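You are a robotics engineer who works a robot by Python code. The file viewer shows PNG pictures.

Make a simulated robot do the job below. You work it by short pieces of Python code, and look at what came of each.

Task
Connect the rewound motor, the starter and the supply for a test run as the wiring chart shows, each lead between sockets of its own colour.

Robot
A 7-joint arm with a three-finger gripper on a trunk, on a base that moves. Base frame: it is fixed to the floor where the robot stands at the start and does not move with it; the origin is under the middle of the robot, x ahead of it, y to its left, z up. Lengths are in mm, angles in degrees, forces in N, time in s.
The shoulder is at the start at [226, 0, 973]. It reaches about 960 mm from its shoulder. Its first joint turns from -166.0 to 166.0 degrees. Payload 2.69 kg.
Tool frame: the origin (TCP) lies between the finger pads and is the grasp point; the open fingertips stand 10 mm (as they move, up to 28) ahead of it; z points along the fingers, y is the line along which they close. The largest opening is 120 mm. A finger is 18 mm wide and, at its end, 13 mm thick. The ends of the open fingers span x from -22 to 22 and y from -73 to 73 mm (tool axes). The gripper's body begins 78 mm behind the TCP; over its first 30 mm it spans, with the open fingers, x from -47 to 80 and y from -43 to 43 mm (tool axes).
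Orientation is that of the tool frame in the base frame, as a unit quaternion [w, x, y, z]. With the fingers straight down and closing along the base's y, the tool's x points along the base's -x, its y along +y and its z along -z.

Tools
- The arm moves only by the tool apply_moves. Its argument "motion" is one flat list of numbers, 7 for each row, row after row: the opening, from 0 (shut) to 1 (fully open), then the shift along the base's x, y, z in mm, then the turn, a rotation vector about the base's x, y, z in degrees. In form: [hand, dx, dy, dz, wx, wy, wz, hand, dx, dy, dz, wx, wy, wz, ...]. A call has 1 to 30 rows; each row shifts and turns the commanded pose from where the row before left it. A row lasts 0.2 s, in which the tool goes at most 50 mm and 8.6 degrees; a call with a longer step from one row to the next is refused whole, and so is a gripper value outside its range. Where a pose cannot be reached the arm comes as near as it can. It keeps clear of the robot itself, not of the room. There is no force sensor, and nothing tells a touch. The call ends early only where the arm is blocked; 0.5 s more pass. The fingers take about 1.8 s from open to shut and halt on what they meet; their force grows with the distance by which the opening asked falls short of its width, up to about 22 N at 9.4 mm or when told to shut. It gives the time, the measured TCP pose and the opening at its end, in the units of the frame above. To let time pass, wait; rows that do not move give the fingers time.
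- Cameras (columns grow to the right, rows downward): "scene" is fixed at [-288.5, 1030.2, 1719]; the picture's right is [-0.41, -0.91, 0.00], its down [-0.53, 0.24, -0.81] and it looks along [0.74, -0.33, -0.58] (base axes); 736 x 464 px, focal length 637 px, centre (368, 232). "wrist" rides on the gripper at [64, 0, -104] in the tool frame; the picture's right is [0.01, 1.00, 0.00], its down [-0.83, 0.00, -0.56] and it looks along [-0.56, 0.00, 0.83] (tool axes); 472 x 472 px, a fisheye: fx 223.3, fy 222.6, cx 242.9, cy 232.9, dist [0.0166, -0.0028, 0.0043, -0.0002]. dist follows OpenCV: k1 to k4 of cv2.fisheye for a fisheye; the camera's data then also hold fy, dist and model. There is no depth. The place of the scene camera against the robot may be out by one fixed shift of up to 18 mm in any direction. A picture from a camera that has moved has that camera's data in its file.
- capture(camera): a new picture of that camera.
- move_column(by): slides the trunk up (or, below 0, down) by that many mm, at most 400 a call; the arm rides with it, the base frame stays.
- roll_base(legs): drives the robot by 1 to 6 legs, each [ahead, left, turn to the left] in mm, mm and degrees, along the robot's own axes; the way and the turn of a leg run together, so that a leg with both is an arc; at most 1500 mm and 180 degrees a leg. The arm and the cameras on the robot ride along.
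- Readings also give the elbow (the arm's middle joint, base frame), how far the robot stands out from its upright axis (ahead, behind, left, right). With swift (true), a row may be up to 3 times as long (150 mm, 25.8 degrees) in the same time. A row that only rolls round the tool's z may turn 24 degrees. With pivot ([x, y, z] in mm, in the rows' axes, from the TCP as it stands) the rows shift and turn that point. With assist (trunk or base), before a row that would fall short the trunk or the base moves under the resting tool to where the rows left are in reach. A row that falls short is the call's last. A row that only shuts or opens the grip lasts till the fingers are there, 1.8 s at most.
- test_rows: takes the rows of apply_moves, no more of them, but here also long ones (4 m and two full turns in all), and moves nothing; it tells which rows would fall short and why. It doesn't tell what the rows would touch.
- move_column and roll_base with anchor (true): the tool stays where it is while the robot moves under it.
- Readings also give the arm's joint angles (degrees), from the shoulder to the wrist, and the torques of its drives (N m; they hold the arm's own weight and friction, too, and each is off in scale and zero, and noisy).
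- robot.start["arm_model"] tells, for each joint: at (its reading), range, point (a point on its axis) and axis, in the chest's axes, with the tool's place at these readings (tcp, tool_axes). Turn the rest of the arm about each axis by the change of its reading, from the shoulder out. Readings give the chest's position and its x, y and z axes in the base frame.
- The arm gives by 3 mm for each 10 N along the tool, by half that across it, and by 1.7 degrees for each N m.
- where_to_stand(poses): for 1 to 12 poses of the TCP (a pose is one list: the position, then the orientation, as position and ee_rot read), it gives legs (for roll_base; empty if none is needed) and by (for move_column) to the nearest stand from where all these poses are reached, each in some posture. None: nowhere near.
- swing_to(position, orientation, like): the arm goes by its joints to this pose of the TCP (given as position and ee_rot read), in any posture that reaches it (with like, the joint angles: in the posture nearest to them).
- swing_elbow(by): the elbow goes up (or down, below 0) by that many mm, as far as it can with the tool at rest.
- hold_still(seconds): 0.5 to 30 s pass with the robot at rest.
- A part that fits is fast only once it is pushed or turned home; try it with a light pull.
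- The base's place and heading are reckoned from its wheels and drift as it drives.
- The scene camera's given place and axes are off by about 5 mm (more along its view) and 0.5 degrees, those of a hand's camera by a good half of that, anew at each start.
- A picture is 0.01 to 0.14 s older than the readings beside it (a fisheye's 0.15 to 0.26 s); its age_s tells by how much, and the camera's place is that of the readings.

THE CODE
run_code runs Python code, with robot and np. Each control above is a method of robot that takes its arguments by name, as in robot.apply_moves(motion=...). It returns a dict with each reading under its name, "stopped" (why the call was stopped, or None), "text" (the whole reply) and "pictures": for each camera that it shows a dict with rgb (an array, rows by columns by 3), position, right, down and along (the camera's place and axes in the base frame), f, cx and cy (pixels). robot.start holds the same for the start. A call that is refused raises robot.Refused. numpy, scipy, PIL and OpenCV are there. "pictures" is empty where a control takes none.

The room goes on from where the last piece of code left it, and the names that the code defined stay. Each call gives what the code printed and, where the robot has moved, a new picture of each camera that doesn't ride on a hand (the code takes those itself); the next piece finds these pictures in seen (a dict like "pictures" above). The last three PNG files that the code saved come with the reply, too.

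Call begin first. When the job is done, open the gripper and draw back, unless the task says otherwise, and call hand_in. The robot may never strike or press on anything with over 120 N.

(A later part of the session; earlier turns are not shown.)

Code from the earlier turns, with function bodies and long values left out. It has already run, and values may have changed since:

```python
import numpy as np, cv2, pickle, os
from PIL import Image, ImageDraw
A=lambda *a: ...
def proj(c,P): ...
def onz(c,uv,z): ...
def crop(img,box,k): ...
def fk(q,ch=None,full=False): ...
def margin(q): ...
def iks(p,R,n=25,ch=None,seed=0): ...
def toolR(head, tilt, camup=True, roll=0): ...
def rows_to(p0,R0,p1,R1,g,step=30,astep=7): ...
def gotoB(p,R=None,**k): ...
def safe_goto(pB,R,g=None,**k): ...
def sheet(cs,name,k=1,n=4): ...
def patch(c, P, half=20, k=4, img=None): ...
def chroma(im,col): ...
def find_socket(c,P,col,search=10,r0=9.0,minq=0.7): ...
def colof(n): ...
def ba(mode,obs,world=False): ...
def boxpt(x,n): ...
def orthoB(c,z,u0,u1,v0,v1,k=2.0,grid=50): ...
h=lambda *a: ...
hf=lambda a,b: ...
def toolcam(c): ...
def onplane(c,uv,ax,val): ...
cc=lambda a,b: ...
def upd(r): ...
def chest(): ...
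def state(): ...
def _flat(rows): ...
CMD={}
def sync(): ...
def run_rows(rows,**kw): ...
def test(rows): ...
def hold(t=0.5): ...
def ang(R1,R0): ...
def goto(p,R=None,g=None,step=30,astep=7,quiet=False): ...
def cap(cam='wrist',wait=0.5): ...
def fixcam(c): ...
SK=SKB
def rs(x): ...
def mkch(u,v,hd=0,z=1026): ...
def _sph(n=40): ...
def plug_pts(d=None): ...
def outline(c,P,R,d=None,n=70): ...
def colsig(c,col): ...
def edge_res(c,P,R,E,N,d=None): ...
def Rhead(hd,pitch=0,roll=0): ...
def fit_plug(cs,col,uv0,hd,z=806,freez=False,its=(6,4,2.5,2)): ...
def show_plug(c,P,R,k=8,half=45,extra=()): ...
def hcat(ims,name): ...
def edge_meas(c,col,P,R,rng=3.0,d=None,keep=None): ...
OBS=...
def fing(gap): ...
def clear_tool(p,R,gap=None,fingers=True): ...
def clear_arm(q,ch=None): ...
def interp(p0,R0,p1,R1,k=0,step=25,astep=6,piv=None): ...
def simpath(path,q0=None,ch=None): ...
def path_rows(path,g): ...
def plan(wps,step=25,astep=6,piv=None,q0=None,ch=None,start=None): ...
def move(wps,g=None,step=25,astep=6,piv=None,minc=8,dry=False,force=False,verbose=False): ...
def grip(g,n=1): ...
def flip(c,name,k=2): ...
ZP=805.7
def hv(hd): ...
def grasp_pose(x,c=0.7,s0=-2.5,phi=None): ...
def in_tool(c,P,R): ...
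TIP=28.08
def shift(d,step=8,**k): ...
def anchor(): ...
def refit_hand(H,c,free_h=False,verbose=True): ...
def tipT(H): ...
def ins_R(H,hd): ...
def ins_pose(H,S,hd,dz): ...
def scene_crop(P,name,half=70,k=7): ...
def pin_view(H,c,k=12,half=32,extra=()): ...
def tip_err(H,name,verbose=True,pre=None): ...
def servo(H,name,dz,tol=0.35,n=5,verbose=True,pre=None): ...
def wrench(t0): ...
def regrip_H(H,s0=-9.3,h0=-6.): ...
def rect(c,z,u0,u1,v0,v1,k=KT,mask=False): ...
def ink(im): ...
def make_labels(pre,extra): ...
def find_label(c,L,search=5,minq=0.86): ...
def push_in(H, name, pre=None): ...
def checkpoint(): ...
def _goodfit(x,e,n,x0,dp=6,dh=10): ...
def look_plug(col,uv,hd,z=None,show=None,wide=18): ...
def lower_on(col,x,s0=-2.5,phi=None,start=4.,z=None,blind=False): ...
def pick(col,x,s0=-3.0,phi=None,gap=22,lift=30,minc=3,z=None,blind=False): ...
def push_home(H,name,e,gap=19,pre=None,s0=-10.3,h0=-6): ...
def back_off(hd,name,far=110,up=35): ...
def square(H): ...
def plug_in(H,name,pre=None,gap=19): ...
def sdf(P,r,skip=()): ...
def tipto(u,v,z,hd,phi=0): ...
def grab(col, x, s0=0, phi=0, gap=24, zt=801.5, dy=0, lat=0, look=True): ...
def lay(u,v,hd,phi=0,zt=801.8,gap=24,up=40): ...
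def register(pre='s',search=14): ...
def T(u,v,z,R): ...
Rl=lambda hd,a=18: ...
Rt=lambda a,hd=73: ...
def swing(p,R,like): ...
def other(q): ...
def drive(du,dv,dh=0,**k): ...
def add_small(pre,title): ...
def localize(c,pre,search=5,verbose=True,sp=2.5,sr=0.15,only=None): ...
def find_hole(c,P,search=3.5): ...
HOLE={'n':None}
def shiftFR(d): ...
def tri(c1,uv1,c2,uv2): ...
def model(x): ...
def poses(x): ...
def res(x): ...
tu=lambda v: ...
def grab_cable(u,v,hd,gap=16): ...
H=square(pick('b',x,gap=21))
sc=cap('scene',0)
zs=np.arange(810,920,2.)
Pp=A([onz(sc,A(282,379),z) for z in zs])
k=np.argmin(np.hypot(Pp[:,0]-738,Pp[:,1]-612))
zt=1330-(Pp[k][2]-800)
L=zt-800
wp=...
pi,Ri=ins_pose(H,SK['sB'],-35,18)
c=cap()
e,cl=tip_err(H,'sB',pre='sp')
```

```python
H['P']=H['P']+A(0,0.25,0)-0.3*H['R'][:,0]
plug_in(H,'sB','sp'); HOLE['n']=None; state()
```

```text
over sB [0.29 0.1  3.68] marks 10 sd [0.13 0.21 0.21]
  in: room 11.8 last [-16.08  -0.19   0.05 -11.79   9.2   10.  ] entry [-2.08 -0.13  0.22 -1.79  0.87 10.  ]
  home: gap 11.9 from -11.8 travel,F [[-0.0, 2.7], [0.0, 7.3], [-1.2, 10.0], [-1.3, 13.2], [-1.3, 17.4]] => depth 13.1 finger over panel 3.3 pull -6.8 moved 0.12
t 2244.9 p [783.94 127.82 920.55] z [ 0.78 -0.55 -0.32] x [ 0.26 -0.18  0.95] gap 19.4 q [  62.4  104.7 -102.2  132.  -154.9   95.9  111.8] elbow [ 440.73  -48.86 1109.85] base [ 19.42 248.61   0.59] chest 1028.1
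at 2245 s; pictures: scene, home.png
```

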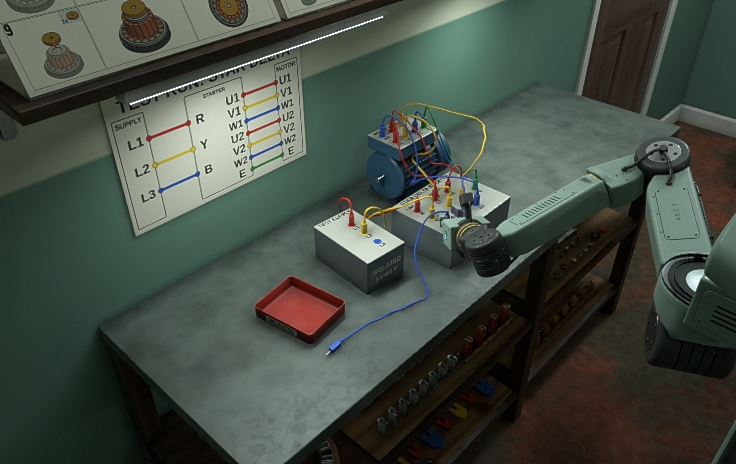

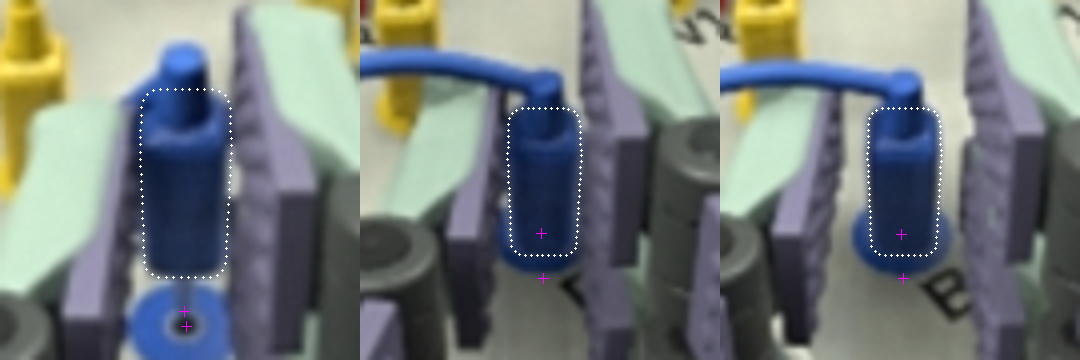

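```python
o=OBS.pop('plug_sB'); move([(CMD['p']-hv(-35)*30+A(0,0,2),None),(CMD['p']-hv(-35)*55+A(0,0,6),None)],minc=-2,step=10); OBS['plug_sB']=o
c=cap(); a=Image.fromarray(c['rgb']).resize((700,700),Image.BICUBIC); b=scene_crop(A(790,160,890),None,50,8); hcat([a,b],'w.png'); state()
sc=cap('scene',0); orthoB(sc,805,680,860,380,560,4,grid=20).save('o.png')
```

```text
t 2247.2 p [738.95 159.47 926.25] z [ 0.78 -0.55 -0.32] x [ 0.26 -0.18  0.95] gap 19.4 q [  59.8  108.1 -102.3  139.6 -150.7  103.2  118.3] elbow [ 452.37  -32.25 1132.25] base [ 19.42 248.61   0.59] chest 1030.1
at 2247 s; pictures: scene, w.png, o.png
```

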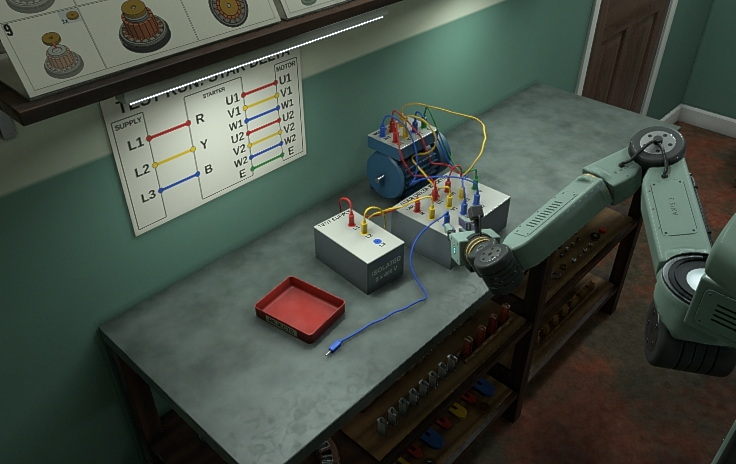

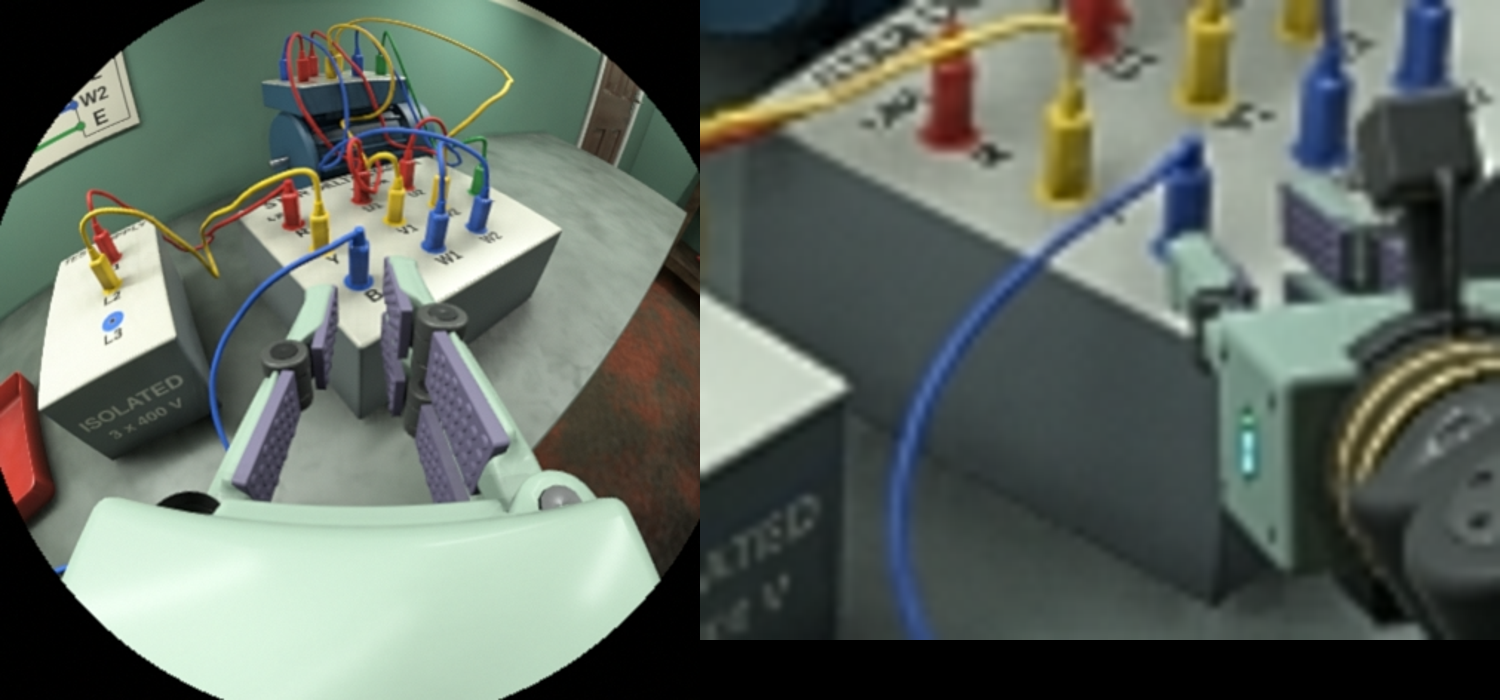

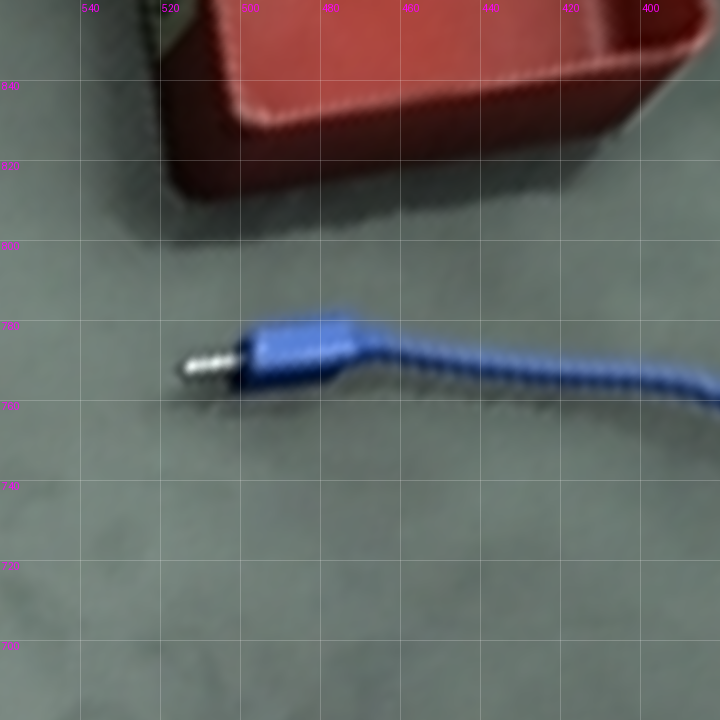

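```python
OBS['arcL']=((840,105,888),(1060,285,985))
xb=A(770,491,ZP,99)
move([T(745,170,1000,toolR(-35,60)),T(740,330,990,toolR(-45,20)),T(760,470,920,toolR(-70,0)),grasp_pose(xb,55)],g=19/120,step=18,verbose=True)
x,e,c=look_plug('b',xb[:2],xb[3],wide=12); Image.fromarray(c['rgb']).resize((944,944),Image.BICUBIC).save('w.png'); state(); print(plan([grasp_pose(x,0)])[1])
```

```text
plan {'err': np.float64(0.0), 'margin': 7, 'arm': (192, 'bench'), 'tool': (30, 'starter'), 'q': array([  63.43,  112.02,  -78.58,  136.14, -123.59,  101.67,  106.74]), 'k': 0}
  plan {'err': np.float64(0.0), 'margin': 10, 'arm': (205, 'shelf'), 'tool': (84, 'arcL'), 'q': array([ 38.67, 114.24, -76.82, 103.37, -81.97, 103.96, 111.1 ]), 'k': 0}
  plan {'err': np.float64(0.0), 'margin': 10, 'arm': (164, 'lamp'), 'tool': (93, 'tray'), 'q': array([ 20.62, 107.36, -85.97,  83.87, -73.08,  95.65, 135.11]), 'k': 0}
  plan {'err': np.float64(0.0), 'margin': 19, 'arm': (119, 'arcL'), 'tool': (34, 'tray'), 'q': array([ 27.86,  97.47, -85.44,  87.65, -71.53,  80.67, 141.35]), 'k': 0}
  test: every row is in reach
  plug [772.52 489.09 805.7   96.94] 0.36 [55]
t 2254.2 p [772.79 480.14 890.05] z [-0.05  0.31 -0.95] x [ 0.15 -0.94 -0.31] gap 19.4 q [ 27.   90.8 -78.1  87.6 -78.4  87.6 143.1] elbow [ 582.24  118.13 1039.95] base [ 19.42 248.61   0.59] chest 1029.5
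[{'err': np.float64(0.0), 'margin': 28, 'arm': (84, 'arcL'), 'tool': (3, 'bench'), 'q': array([ 28.6 ,  90.01, -85.66,  89.62, -79.51,  79.69, 143.92]), 'k': 0}]
at 2254 s; pictures: scene, pick.png, w.png
```

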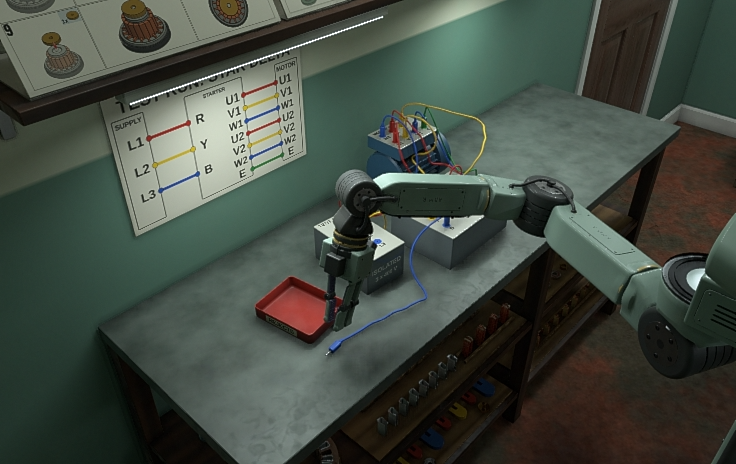

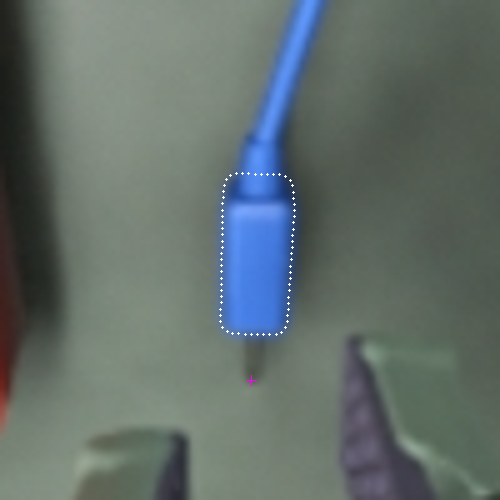

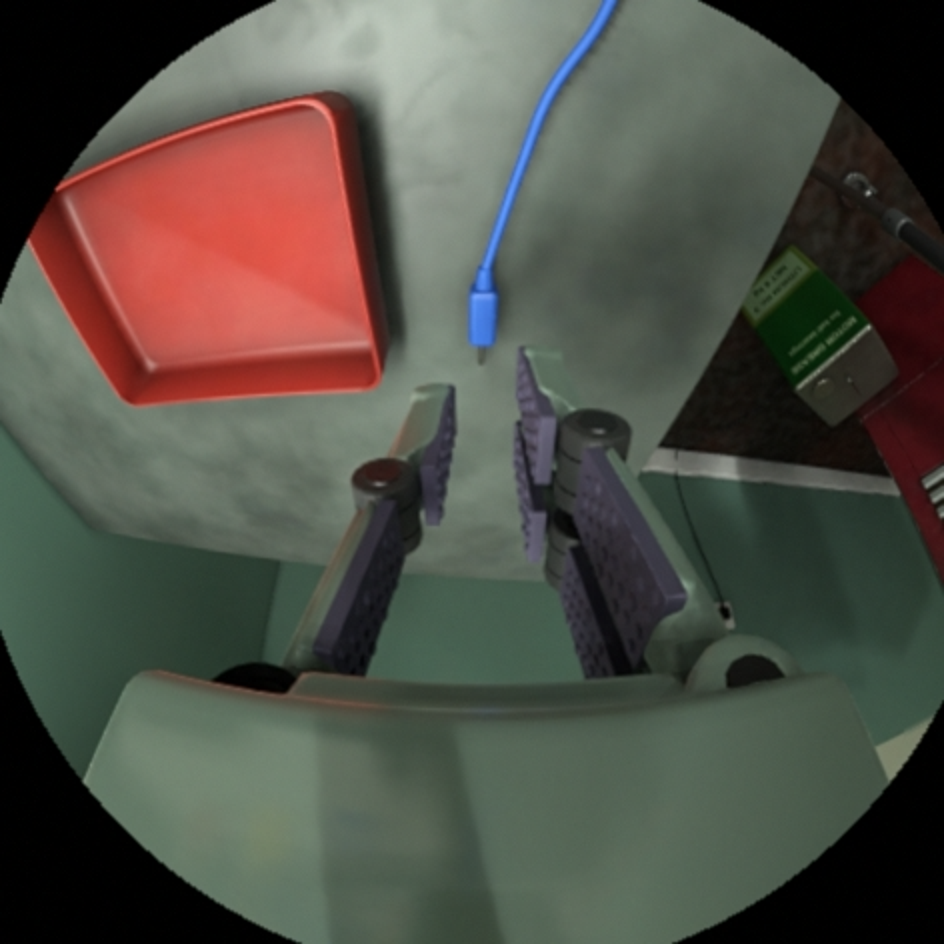

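```python
H=square(pick('b',x,gap=19)); state(); print('room',(tipT(H)-A(-22,0,TIP))@H['R'][:,0])
```

```text
plug [771.32 488.45 805.7   96.93] 0.33 [55]
  touch [(1.3, 0.8), (0.15, 6.0)] clear 0.1 tip z 797.3 plug in tool [-5.49 -0.08 30.96] yaw -0.5
refit ds,dy,dyaw [ 0.78 -0.25 -0.42] rms 1.09 54 P [-6.23 -0.25 31.2 ] axis [-0.95 -0.01  0.31]
t 2264.5 p [773.61 475.24 859.75] z [-0.05  0.31 -0.95] x [ 0.11 -0.94 -0.31] gap 11.9 q [ 28.4  88.8 -80.7  89.1 -80.3  84.6 144.7] elbow [ 579.16  108.72 1023.85] base [ 19.42 248.61   0.59] chest 1029.5
room 13.402462600768713
at 2264 s; pictures: scene, pick.png
```

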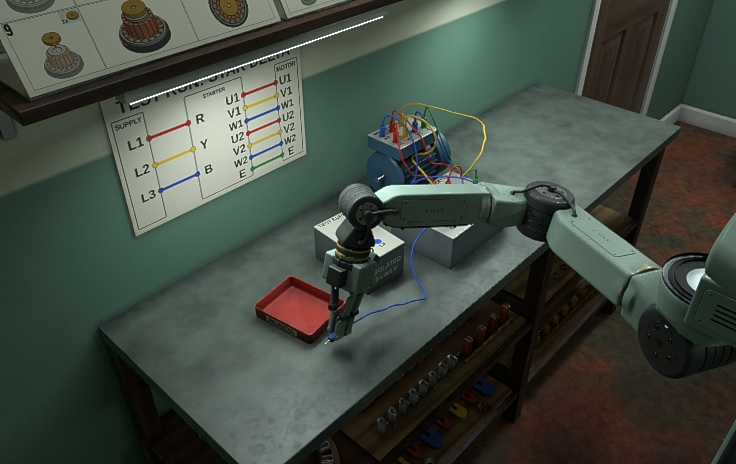

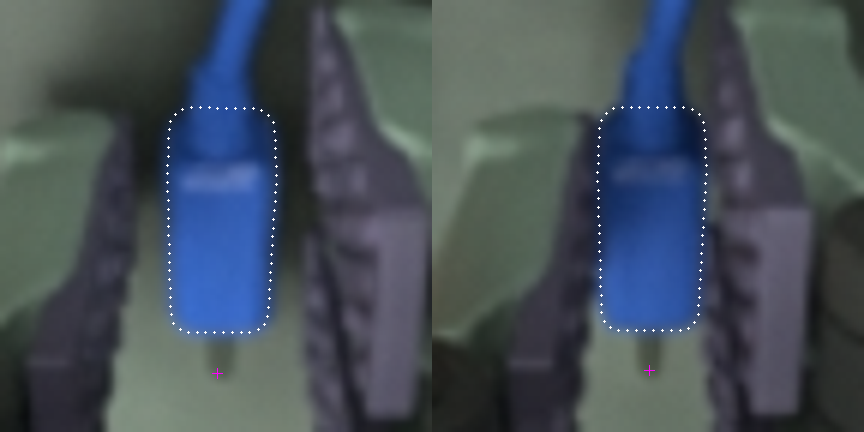

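```python
pi,Ri=ins_pose(H,SK['pL3'],-25,18)
move([T(765,450,915,toolR(-65,5)),T(800,390,1040,toolR(-35,50)),T(870,320,1130,toolR(-22,70)),T(905,280,1090,toolR(-22,71))],step=15,astep=5,verbose=True); im1=scene_crop(A(850,200,980),None,100,4)
OBS.pop('arcL')
move([(pi+A(5,12,80),Ri),(pi+A(-5,10,42),Ri)],step=10,verbose=True); c=cap(); im2=scene_crop(A(850,200,980),None,100,4)
hcat([im1,im2],'s.png'); Image.fromarray(c['rgb']).resize((944,944),Image.BICUBIC).save('w.png'); state()
```

```text
plan {'err': np.float64(0.0), 'margin': 16, 'arm': (112, 'arcL'), 'tool': (23, 'tray'), 'q': array([ 21.27, 108.  , -87.01,  85.58, -76.05,  97.46, 130.45]), 'k': 0}
  plan {'err': np.float64(0.0), 'margin': 5, 'arm': (177, 'lamp'), 'tool': (98, 'tray'), 'q': array([  23.8 ,  119.47,  -85.11,  103.47, -106.69,  107.74,  109.07]), 'k': 0}
  plan {'err': np.float64(0.0), 'margin': 5, 'arm': (245, 'shelf'), 'tool': (108, 'arcL'), 'q': array([  38.86,  115.35,  -77.07,  110.29, -131.97,   97.7 ,   90.29]), 'k': 0}
  plan {'err': np.float64(0.0), 'margin': 10, 'arm': (220, 'arcL'), 'tool': (88, 'arcL'), 'q': array([  42.56,  110.53,  -81.42,  110.08, -138.84,   91.71,   89.94]), 'k': 0}
  test: every row is in reach
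  plan {'err': np.float64(0.0), 'margin': 13, 'arm': (222, 'wires'), 'tool': (89, 'plug_pL2'), 'q': array([  42.1 ,  110.08,  -90.26,  118.37, -142.84,   96.52,  102.32]), 'k': 0}
  plan {'err': np.float64(0.0), 'margin': 14, 'arm': (213, 'wires'), 'tool': (66, 'plug_pL2'), 'q': array([  41.84,  109.34,  -95.27,  121.29, -145.33,   96.81,  107.4 ]), 'k': 0}
  test: every row is in reach
t 2275.5 p [838.68 289.1  994.75] z [ 0.86 -0.4  -0.31] x [ 0.29 -0.13  0.95] gap 11.9 q [  42.   104.9  -92.   120.9 -147.6   99.5  103. ] elbow [ 529.83   42.47 1117.65] base [ 19.42 248.61   0.59] chest 1029.6
at 2276 s; pictures: scene, s.png, w.png
```

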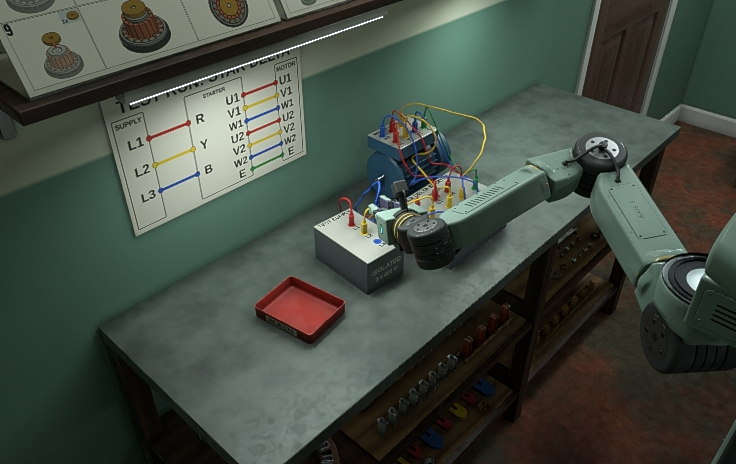

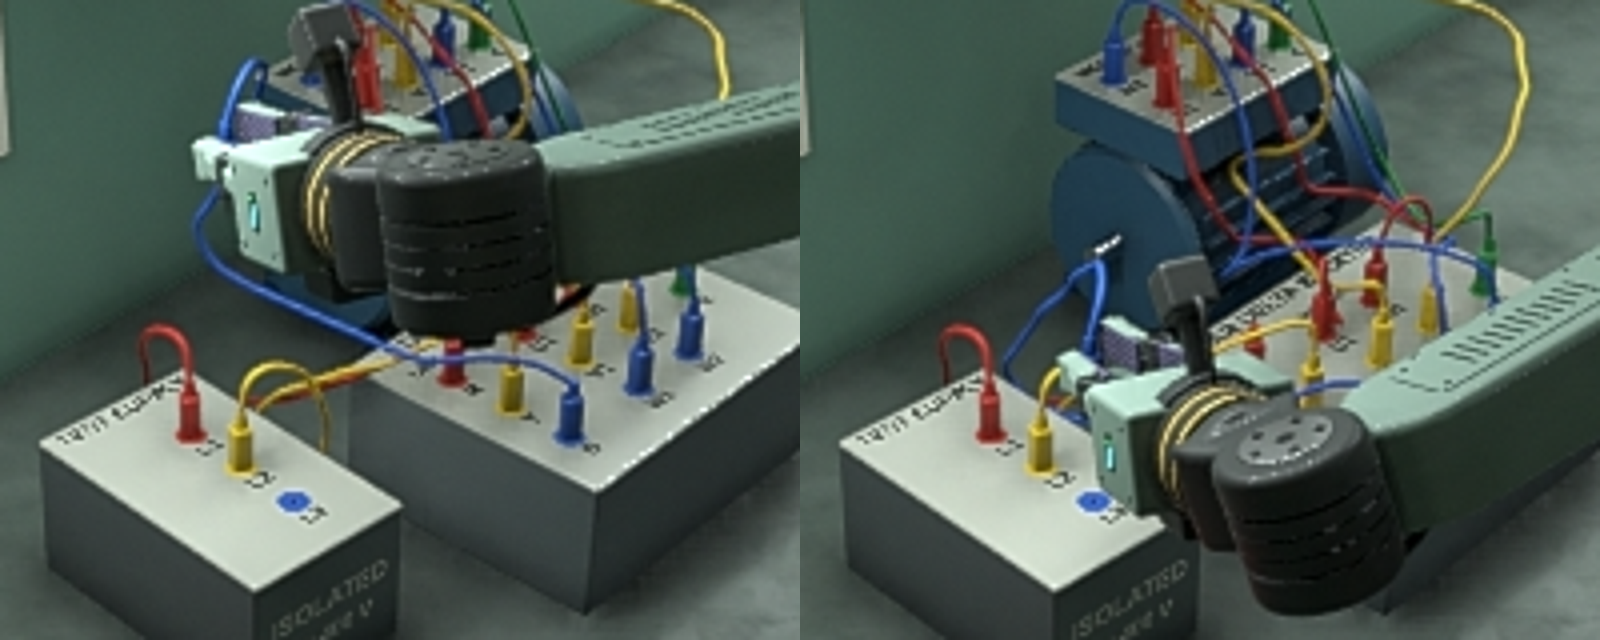

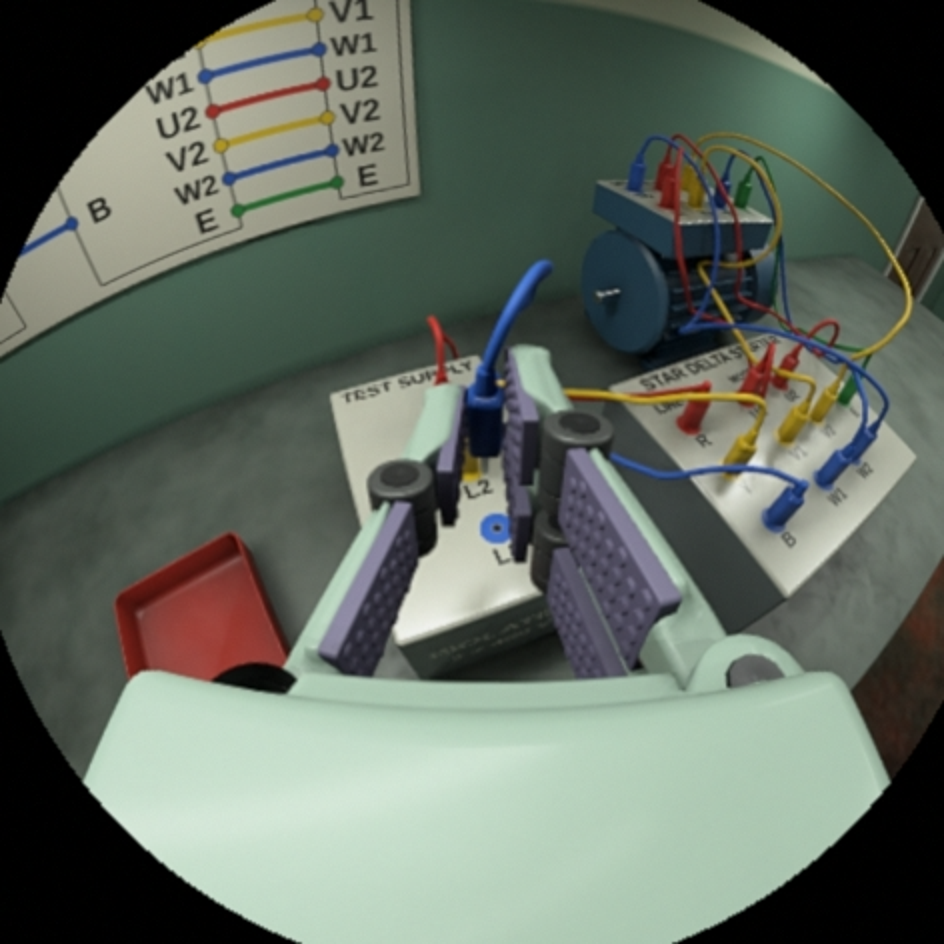

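```python
move([(pi+A(-3,2,15),Ri),(pi,Ri)],step=8,verbose=True); HOLE['n']='pL3'; e,cl=tip_err(H,'pL3',pre='sp')
hcat([crop(cl['rgb'],(130,90,380,340),3.2),pin_view(H,cl,9,44,[SK['pL3']])],'w.png'); state()
```

```text
plan {'err': np.float64(0.0), 'margin': 16, 'arm': (189, 'bench'), 'tool': (46, 'plug_pL2'), 'q': array([  42.03,  108.03,  -98.92,  121.7 , -148.16,   95.78,  109.7 ]), 'k': 0}
  plan {'err': np.float64(0.0), 'margin': 15, 'arm': (174, 'bench'), 'tool': (34, 'supply'), 'q': array([  41.5 ,  107.62, -101.3 ,  121.27, -149.43,   95.01,  111.26]), 'k': 0}
  test: every row is in reach
  loc pL3 sb sr sy tp0 tp1 tp2 tp4 pl3a qp0 qp3 qp5 qp8 qp9 d [-1.49  0.81  1.    0.05  0.07 -0.13] sd [0.16 0.16 0.25] chi 0.38
  tip-socket [-1.73  0.03 21.68] tau [-0.39 20.21  8.4  -3.3  -1.99  0.44 -0.08]
t 2277.7 p [844.18 277.3  952.15] z [ 0.86 -0.4  -0.31] x [ 0.29 -0.13  0.95] gap 11.9 q [  41.9  105.5  -99.1  121.  -150.    96.3  108.5] elbow [ 527.18   41.76 1118.85] base [ 19.42 248.61   0.59] chest 1029.7
at 2278 s; pictures: scene, w.png
```

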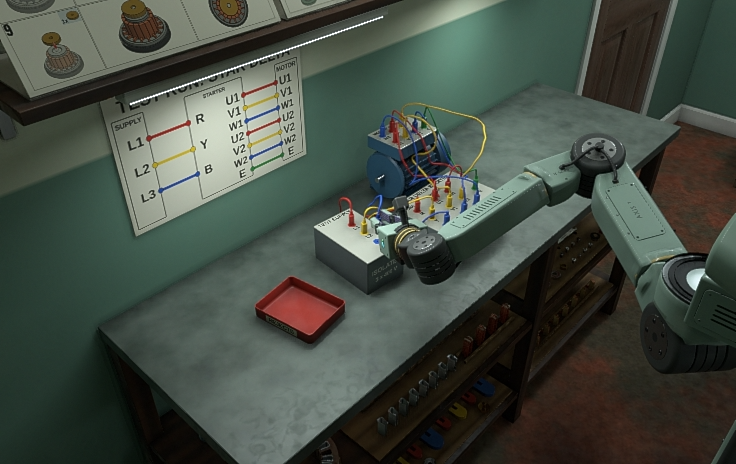

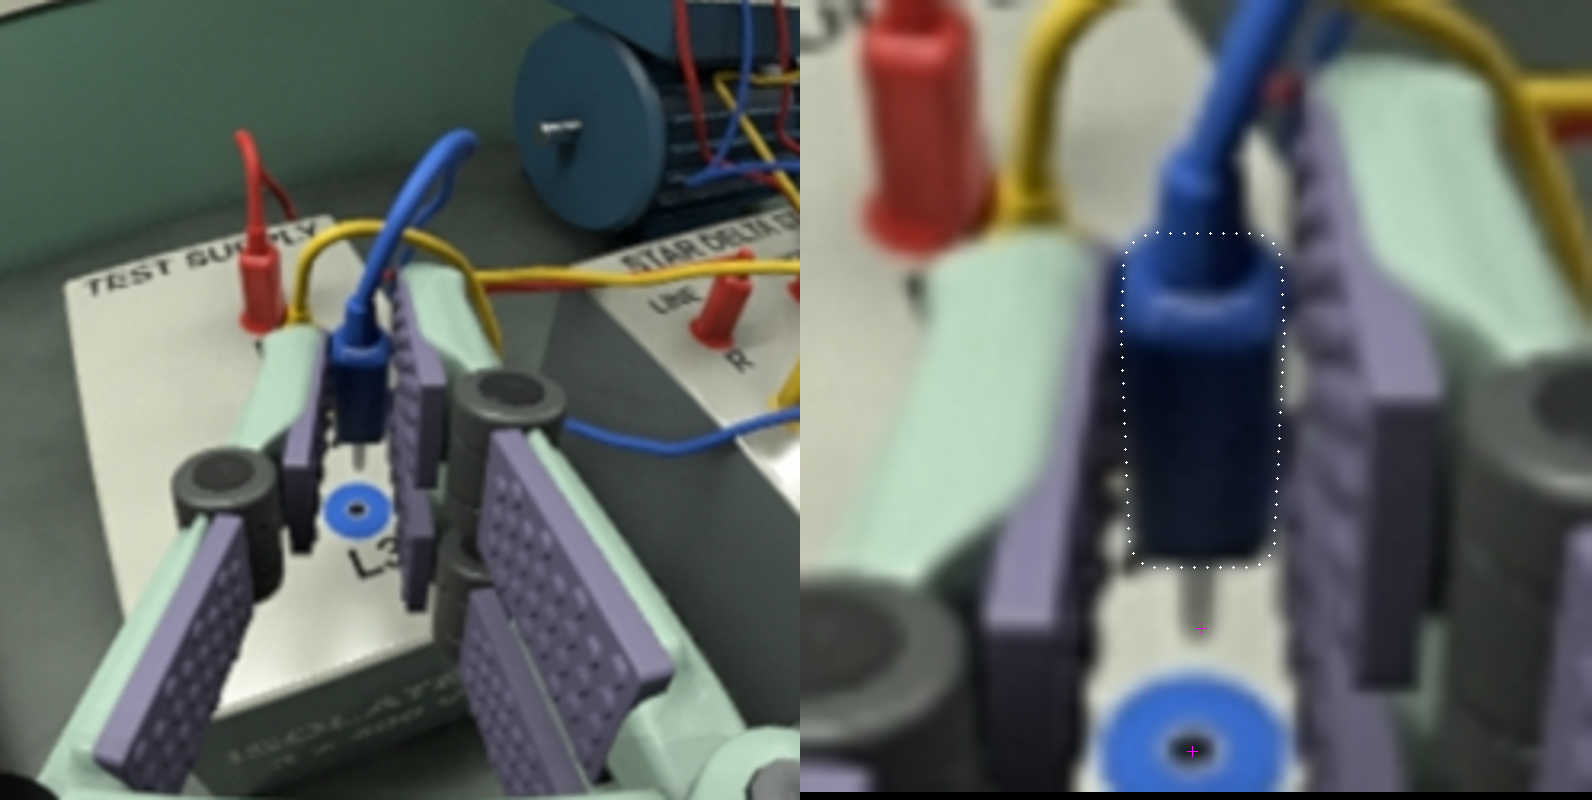

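```python
H['P']=H['P']-A(0,0.25,0)-0.3*H['R'][:,0]
plug_in(H,'pL3','sp'); HOLE['n']=None; state()
```

```text
over pL3 [ 0.88 -0.46  4.08] marks 10 sd [0.18 0.17 0.24]
  in: room 13.1 last [-19.16   0.4   -0.07 -13.05  10.7    8.  ] entry [-3.16  0.48 -0.14 -2.51  1.84  9.  ]
  home: gap 12.0 from -13.0 travel,F [[-0.1, 3.7], [-0.1, 7.8], [-0.3, 12.0], [-0.2, 15.7], [-0.3, 19.6]] => depth 13.3 finger over panel 3.7 pull 0.0 moved 0.08
t 2314.3 p [853.24 275.39 921.65] z [ 0.86 -0.4  -0.31] x [ 0.28 -0.13  0.95] gap 19.2 q [  40.5  105.  -104.3  119.5 -152.5   94.4  112.1] elbow [ 534.07   47.4  1110.05] base [ 19.42 248.61   0.59] chest 1027.8
at 2314 s; pictures: scene, home.png
```

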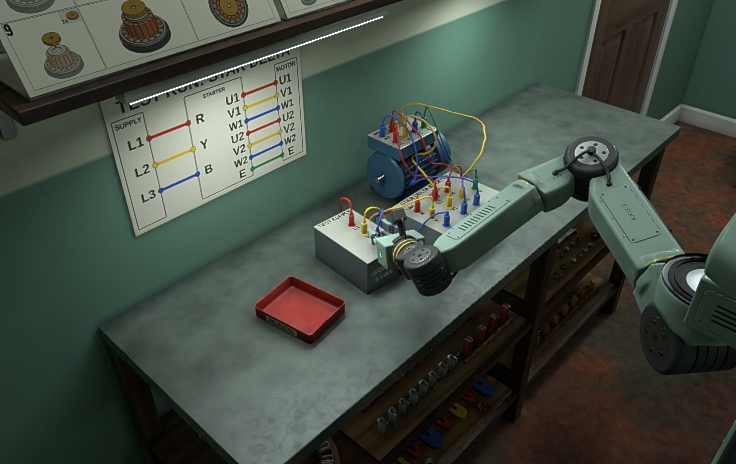

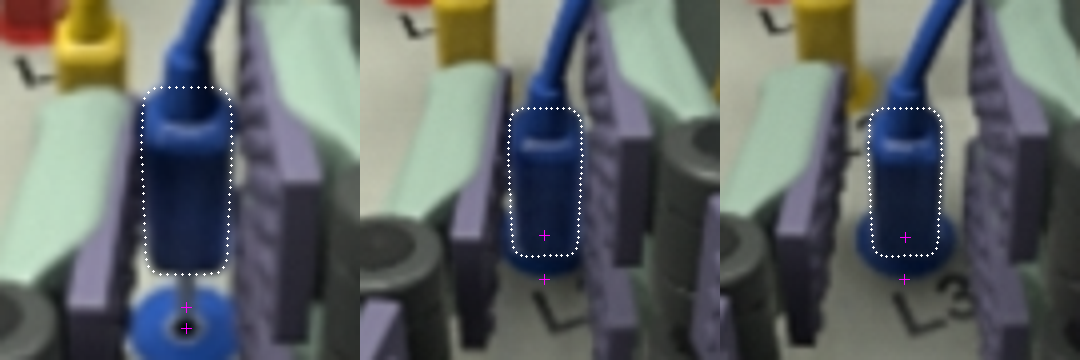

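```python
back_off(-25,'pL3',90,35)
OBS['arcL']=((800,105,888),(1060,285,1000))
move([T(755,300,985,toolR(-15,72))],step=15,minc=3); grip(1)
fin=[]
for w in (T(770,270,950,toolR(-3,85)),T(735,120,975,toolR(-8,85)),T(735,0,975,toolR(0,85))):
    move([w],g=1,step=15,minc=5,verbose=True); fin.append(cap())
hcat([Image.fromarray(c['rgb']).resize((708,708),Image.BICUBIC) for c in fin],'w.png'); state()
```

```text
plan {'err': np.float64(130.2), 'margin': 0, 'arm': (171, 'bench'), 'tool': (51, 'arcL'), 'q': array([  51.47,  124.  , -118.65,  147.  , -164.  ,   87.03,  135.1 ]), 'k': 0}
  test: would fall short: row 3, 4 (row 3: joint 4, 5 at its end (1 is at the shoulder); short by 10.0 mm and 3.0 degrees; the last pose is in reach with the trunk moved by -150.0 mm; with assist the robot looks for a place from which the rows are in reach)
Traceback (most recent call last):
  File "code216", line 6, in <module>
    move([w],g=1,step=15,minc=5,verbose=True); fin.append(cap())
    ~~~~^^^^^^^^^^^^^^^^^^^^^^^^^^^^^^^^^^^^^
RuntimeError: move not made
at 2319 s; pictures: scene
```

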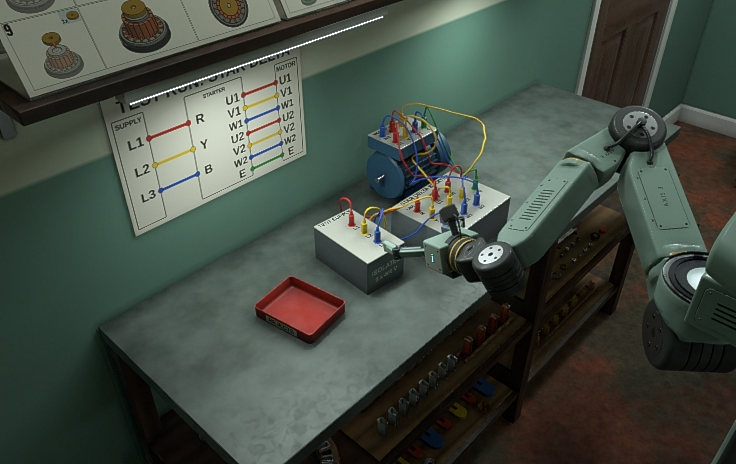

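```python
fin=[]
for w in (T(790,350,965,toolR(-35,74)),T(745,190,985,toolR(-28,72)),T(735,20,1010,toolR(-8,66))):
    move([w],g=1,step=15,minc=5); fin.append(cap())
hcat([Image.fromarray(c['rgb']).resize((708,708),Image.BICUBIC) for c in fin],'w.png'); state()
```

```text
t 2327.6 p [ 709.37   23.32 1023.45] z [ 0.9  -0.13 -0.41] x [ 0.4  -0.06  0.91] gap 119.9 q [ 109.7  106.4  -78.5  136.8 -127.8   40.4   66.7] elbow [ 166.75  -87.52 1134.55] base [ 19.42 248.61   0.59] chest 1028.4
at 2328 s; pictures: scene
```

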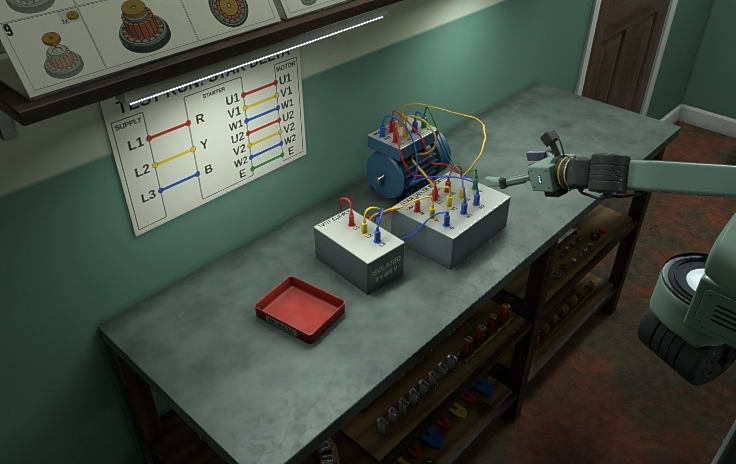

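```python
for i,c in enumerate(fin): crop(c['rgb'],(60,50,430,330),3.4).save('f%d.png'%i)
```

```text
at 2328 s; pictures: f0.png, f1.png, f2.png
```

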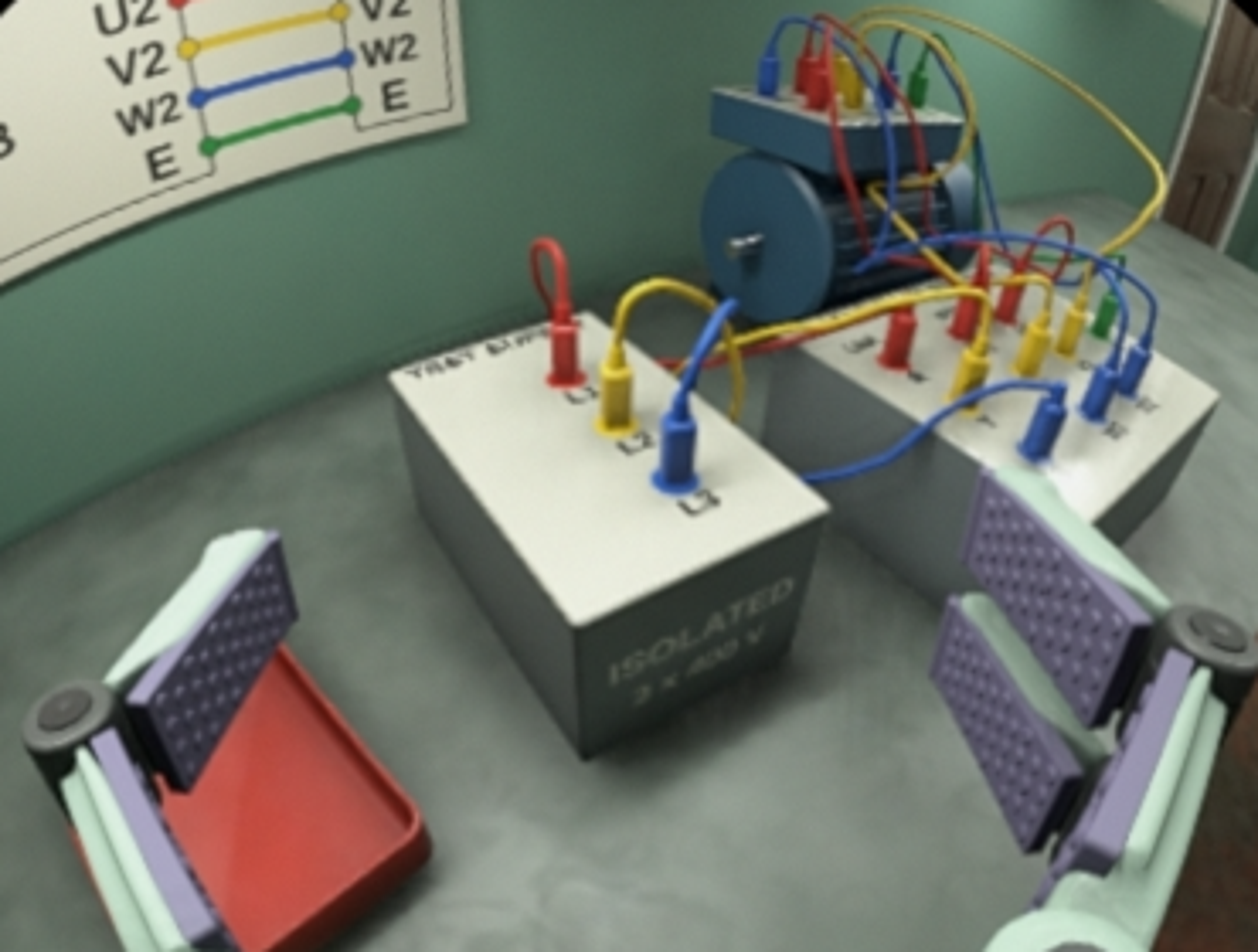

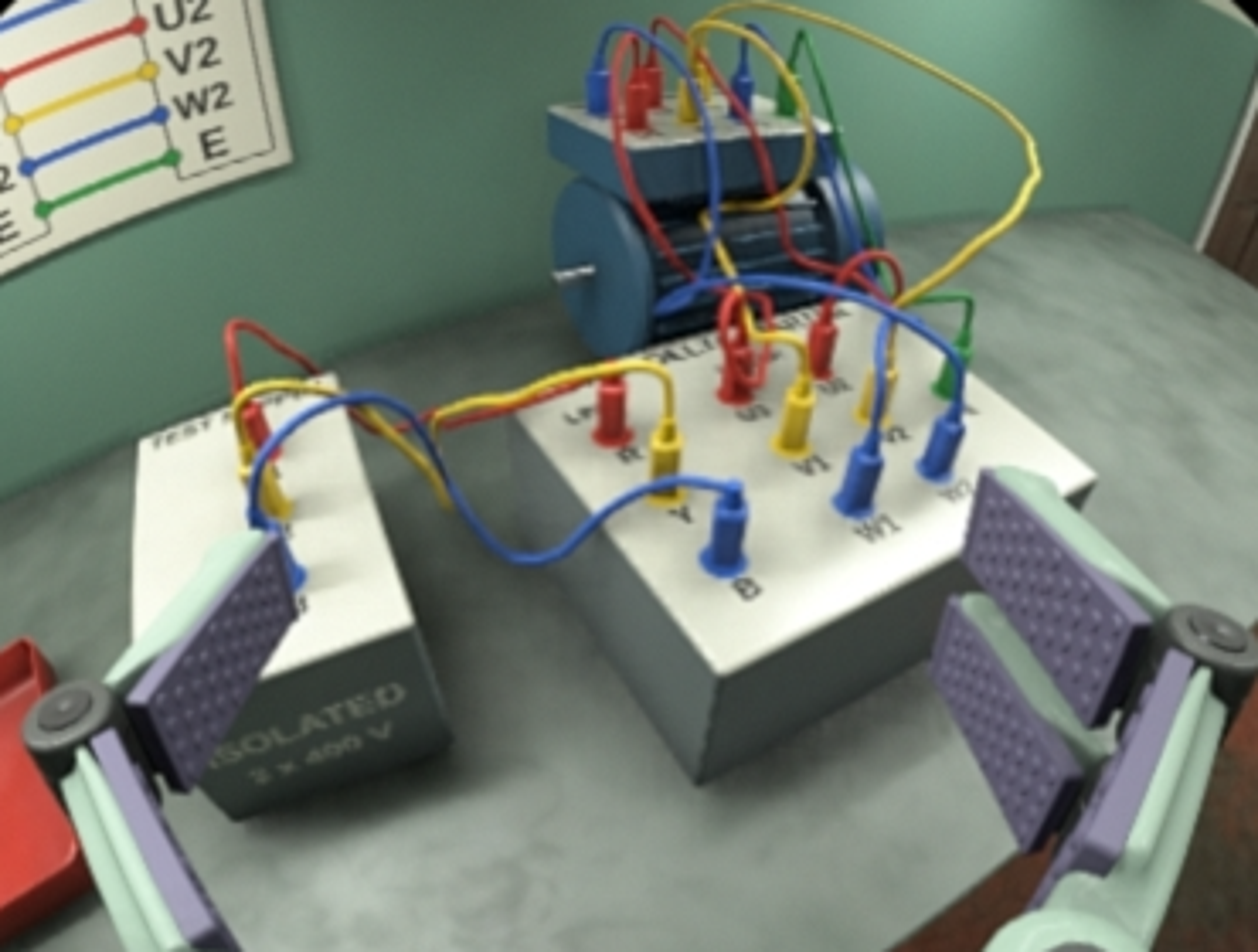

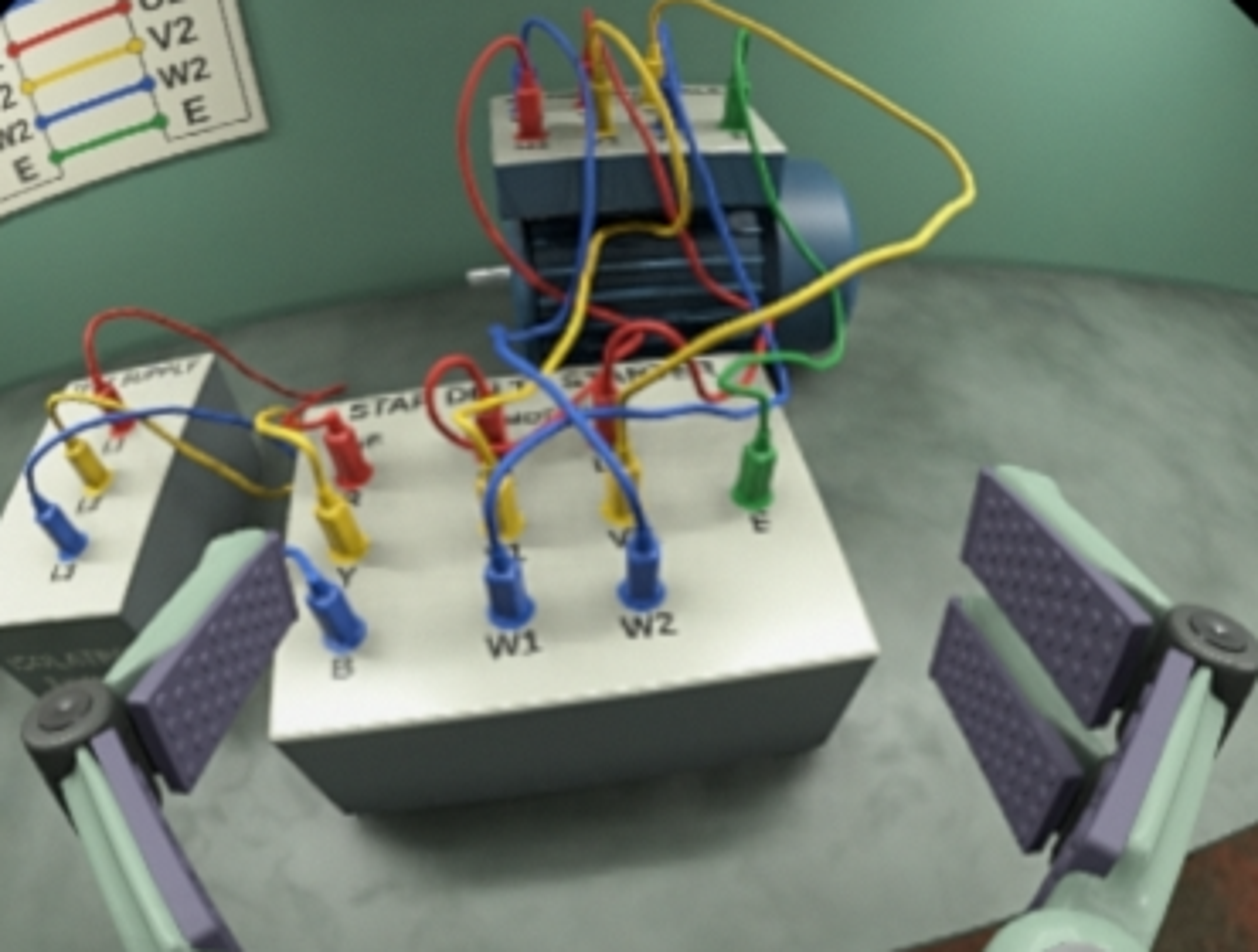

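```python
move([T(760,150,1090,toolR(-20,60)),T(940,150,1085,toolR(-48,66))],g=1,step=18,verbose=True); fin.append(cap())
Rd=np.stack([A(0,0,-1),A(0,1,0),A(1,0,0)],1)
def tile(c,n,k=7):
    P=SK[n]; uv=proj(c,P+A(0,0,15)); h=int(np.clip(30*223/np.linalg.norm(c['position']-P),20,40)); x0,y0=int(uv[0])-h,int(uv[1])-h
    im=Image.fromarray(c['rgb']).crop((x0,y0,x0+2*h,y0+2*h)).resize((280,280),Image.BICUBIC); s_=280/(2*h); d=ImageDraw.Draw(im)
    a=np.linspace(0,2*np.pi,28)
    for z,r in ((26.3,7),(36.3,3)):
        for q in proj(c,P+np.stack([r*np.cos(a),r*np.sin(a),z+0*a],1)): X,Y=(q[0]+.5-x0)*s_,(q[1]+.5-y0)*s_; d.point((X,Y),fill=(255,255,255)); d.point((X+1,Y),fill=(0,0,0))
    q=proj(c,P); X,Y=(q[0]+.5-x0)*s_,(q[1]+.5-y0)*s_; d.line([(X-5,Y),(X+5,Y)],fill=(255,0,255)); d.text((3,3),n,fill=(255,255,0))
    return im
cl=[localize(c,'msp',search=6) for c in fin]
def sheet(items,name):
    W=Image.new('RGB',(280*5,280*((len(items)+4)//5)))
    for i,(k,n) in enumerate(items): W.paste(tile(cl[k],n),(280*(i%5),280*(i//5)))
    W.save(name)
sheet([(0,'pL1'),(0,'pL2'),(0,'pL3'),(1,'sR'),(1,'sY'),(1,'sB'),(1,'sU1'),(1,'sV1'),(2,'sW1'),(1,'sU2'),(1,'sV2'),(2,'sW2'),(2,'sE')]+[(3,n) for n in ('mU1','mV1','mW1','mE','mW2','mU2','mV2')],'chk.png')
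crop(fin[3]['rgb'],(150,70,340,230),6).save('f3.png')
```

```text
plan {'err': np.float64(0.0), 'margin': 9, 'arm': (264, 'wires'), 'tool': (71, 'wires'), 'q': array([  75.85,  107.07,  -60.88,  131.71, -117.02,   88.58,   79.06]), 'k': 0}
  plan {'err': np.float64(0.0), 'margin': 10, 'arm': (144, 'lamp'), 'tool': (63, 'wires2'), 'q': array([  38.53,  113.61,  -89.4 ,   88.5 , -132.31,   98.43,   92.52]), 'k': 0}
  test: every row is in reach
  loc pl1 pl2 pl3 qp3 d [-1.73 -1.01  0.84 -0.02 -0.09 -0.17] sd [0.91 1.07 0.92] chi 0.44
  loc sw1 sb sv1 sr sy qp0 qp3 d [-1.92 -0.43  1.35  0.05 -0.09 -0.05] sd [0.42 0.69 0.65] chi 0.45
  loc sw2 sw1 sb sy d [-1.35 -1.02  0.77  0.01 -0.01 -0.01] sd [0.59 0.53 0.72] chi 0.31
  loc sv1 sy t0 t1 tp1 tp3 tp4 qp3 qp4 qp6 qp7 qp8 qp9 d [-2.15  0.36 -0.07  0.    0.03 -0.  ] sd [0.57 0.56 0.3 ] chi 0.21
at 2333 s; pictures: scene, chk.png, f3.png
```

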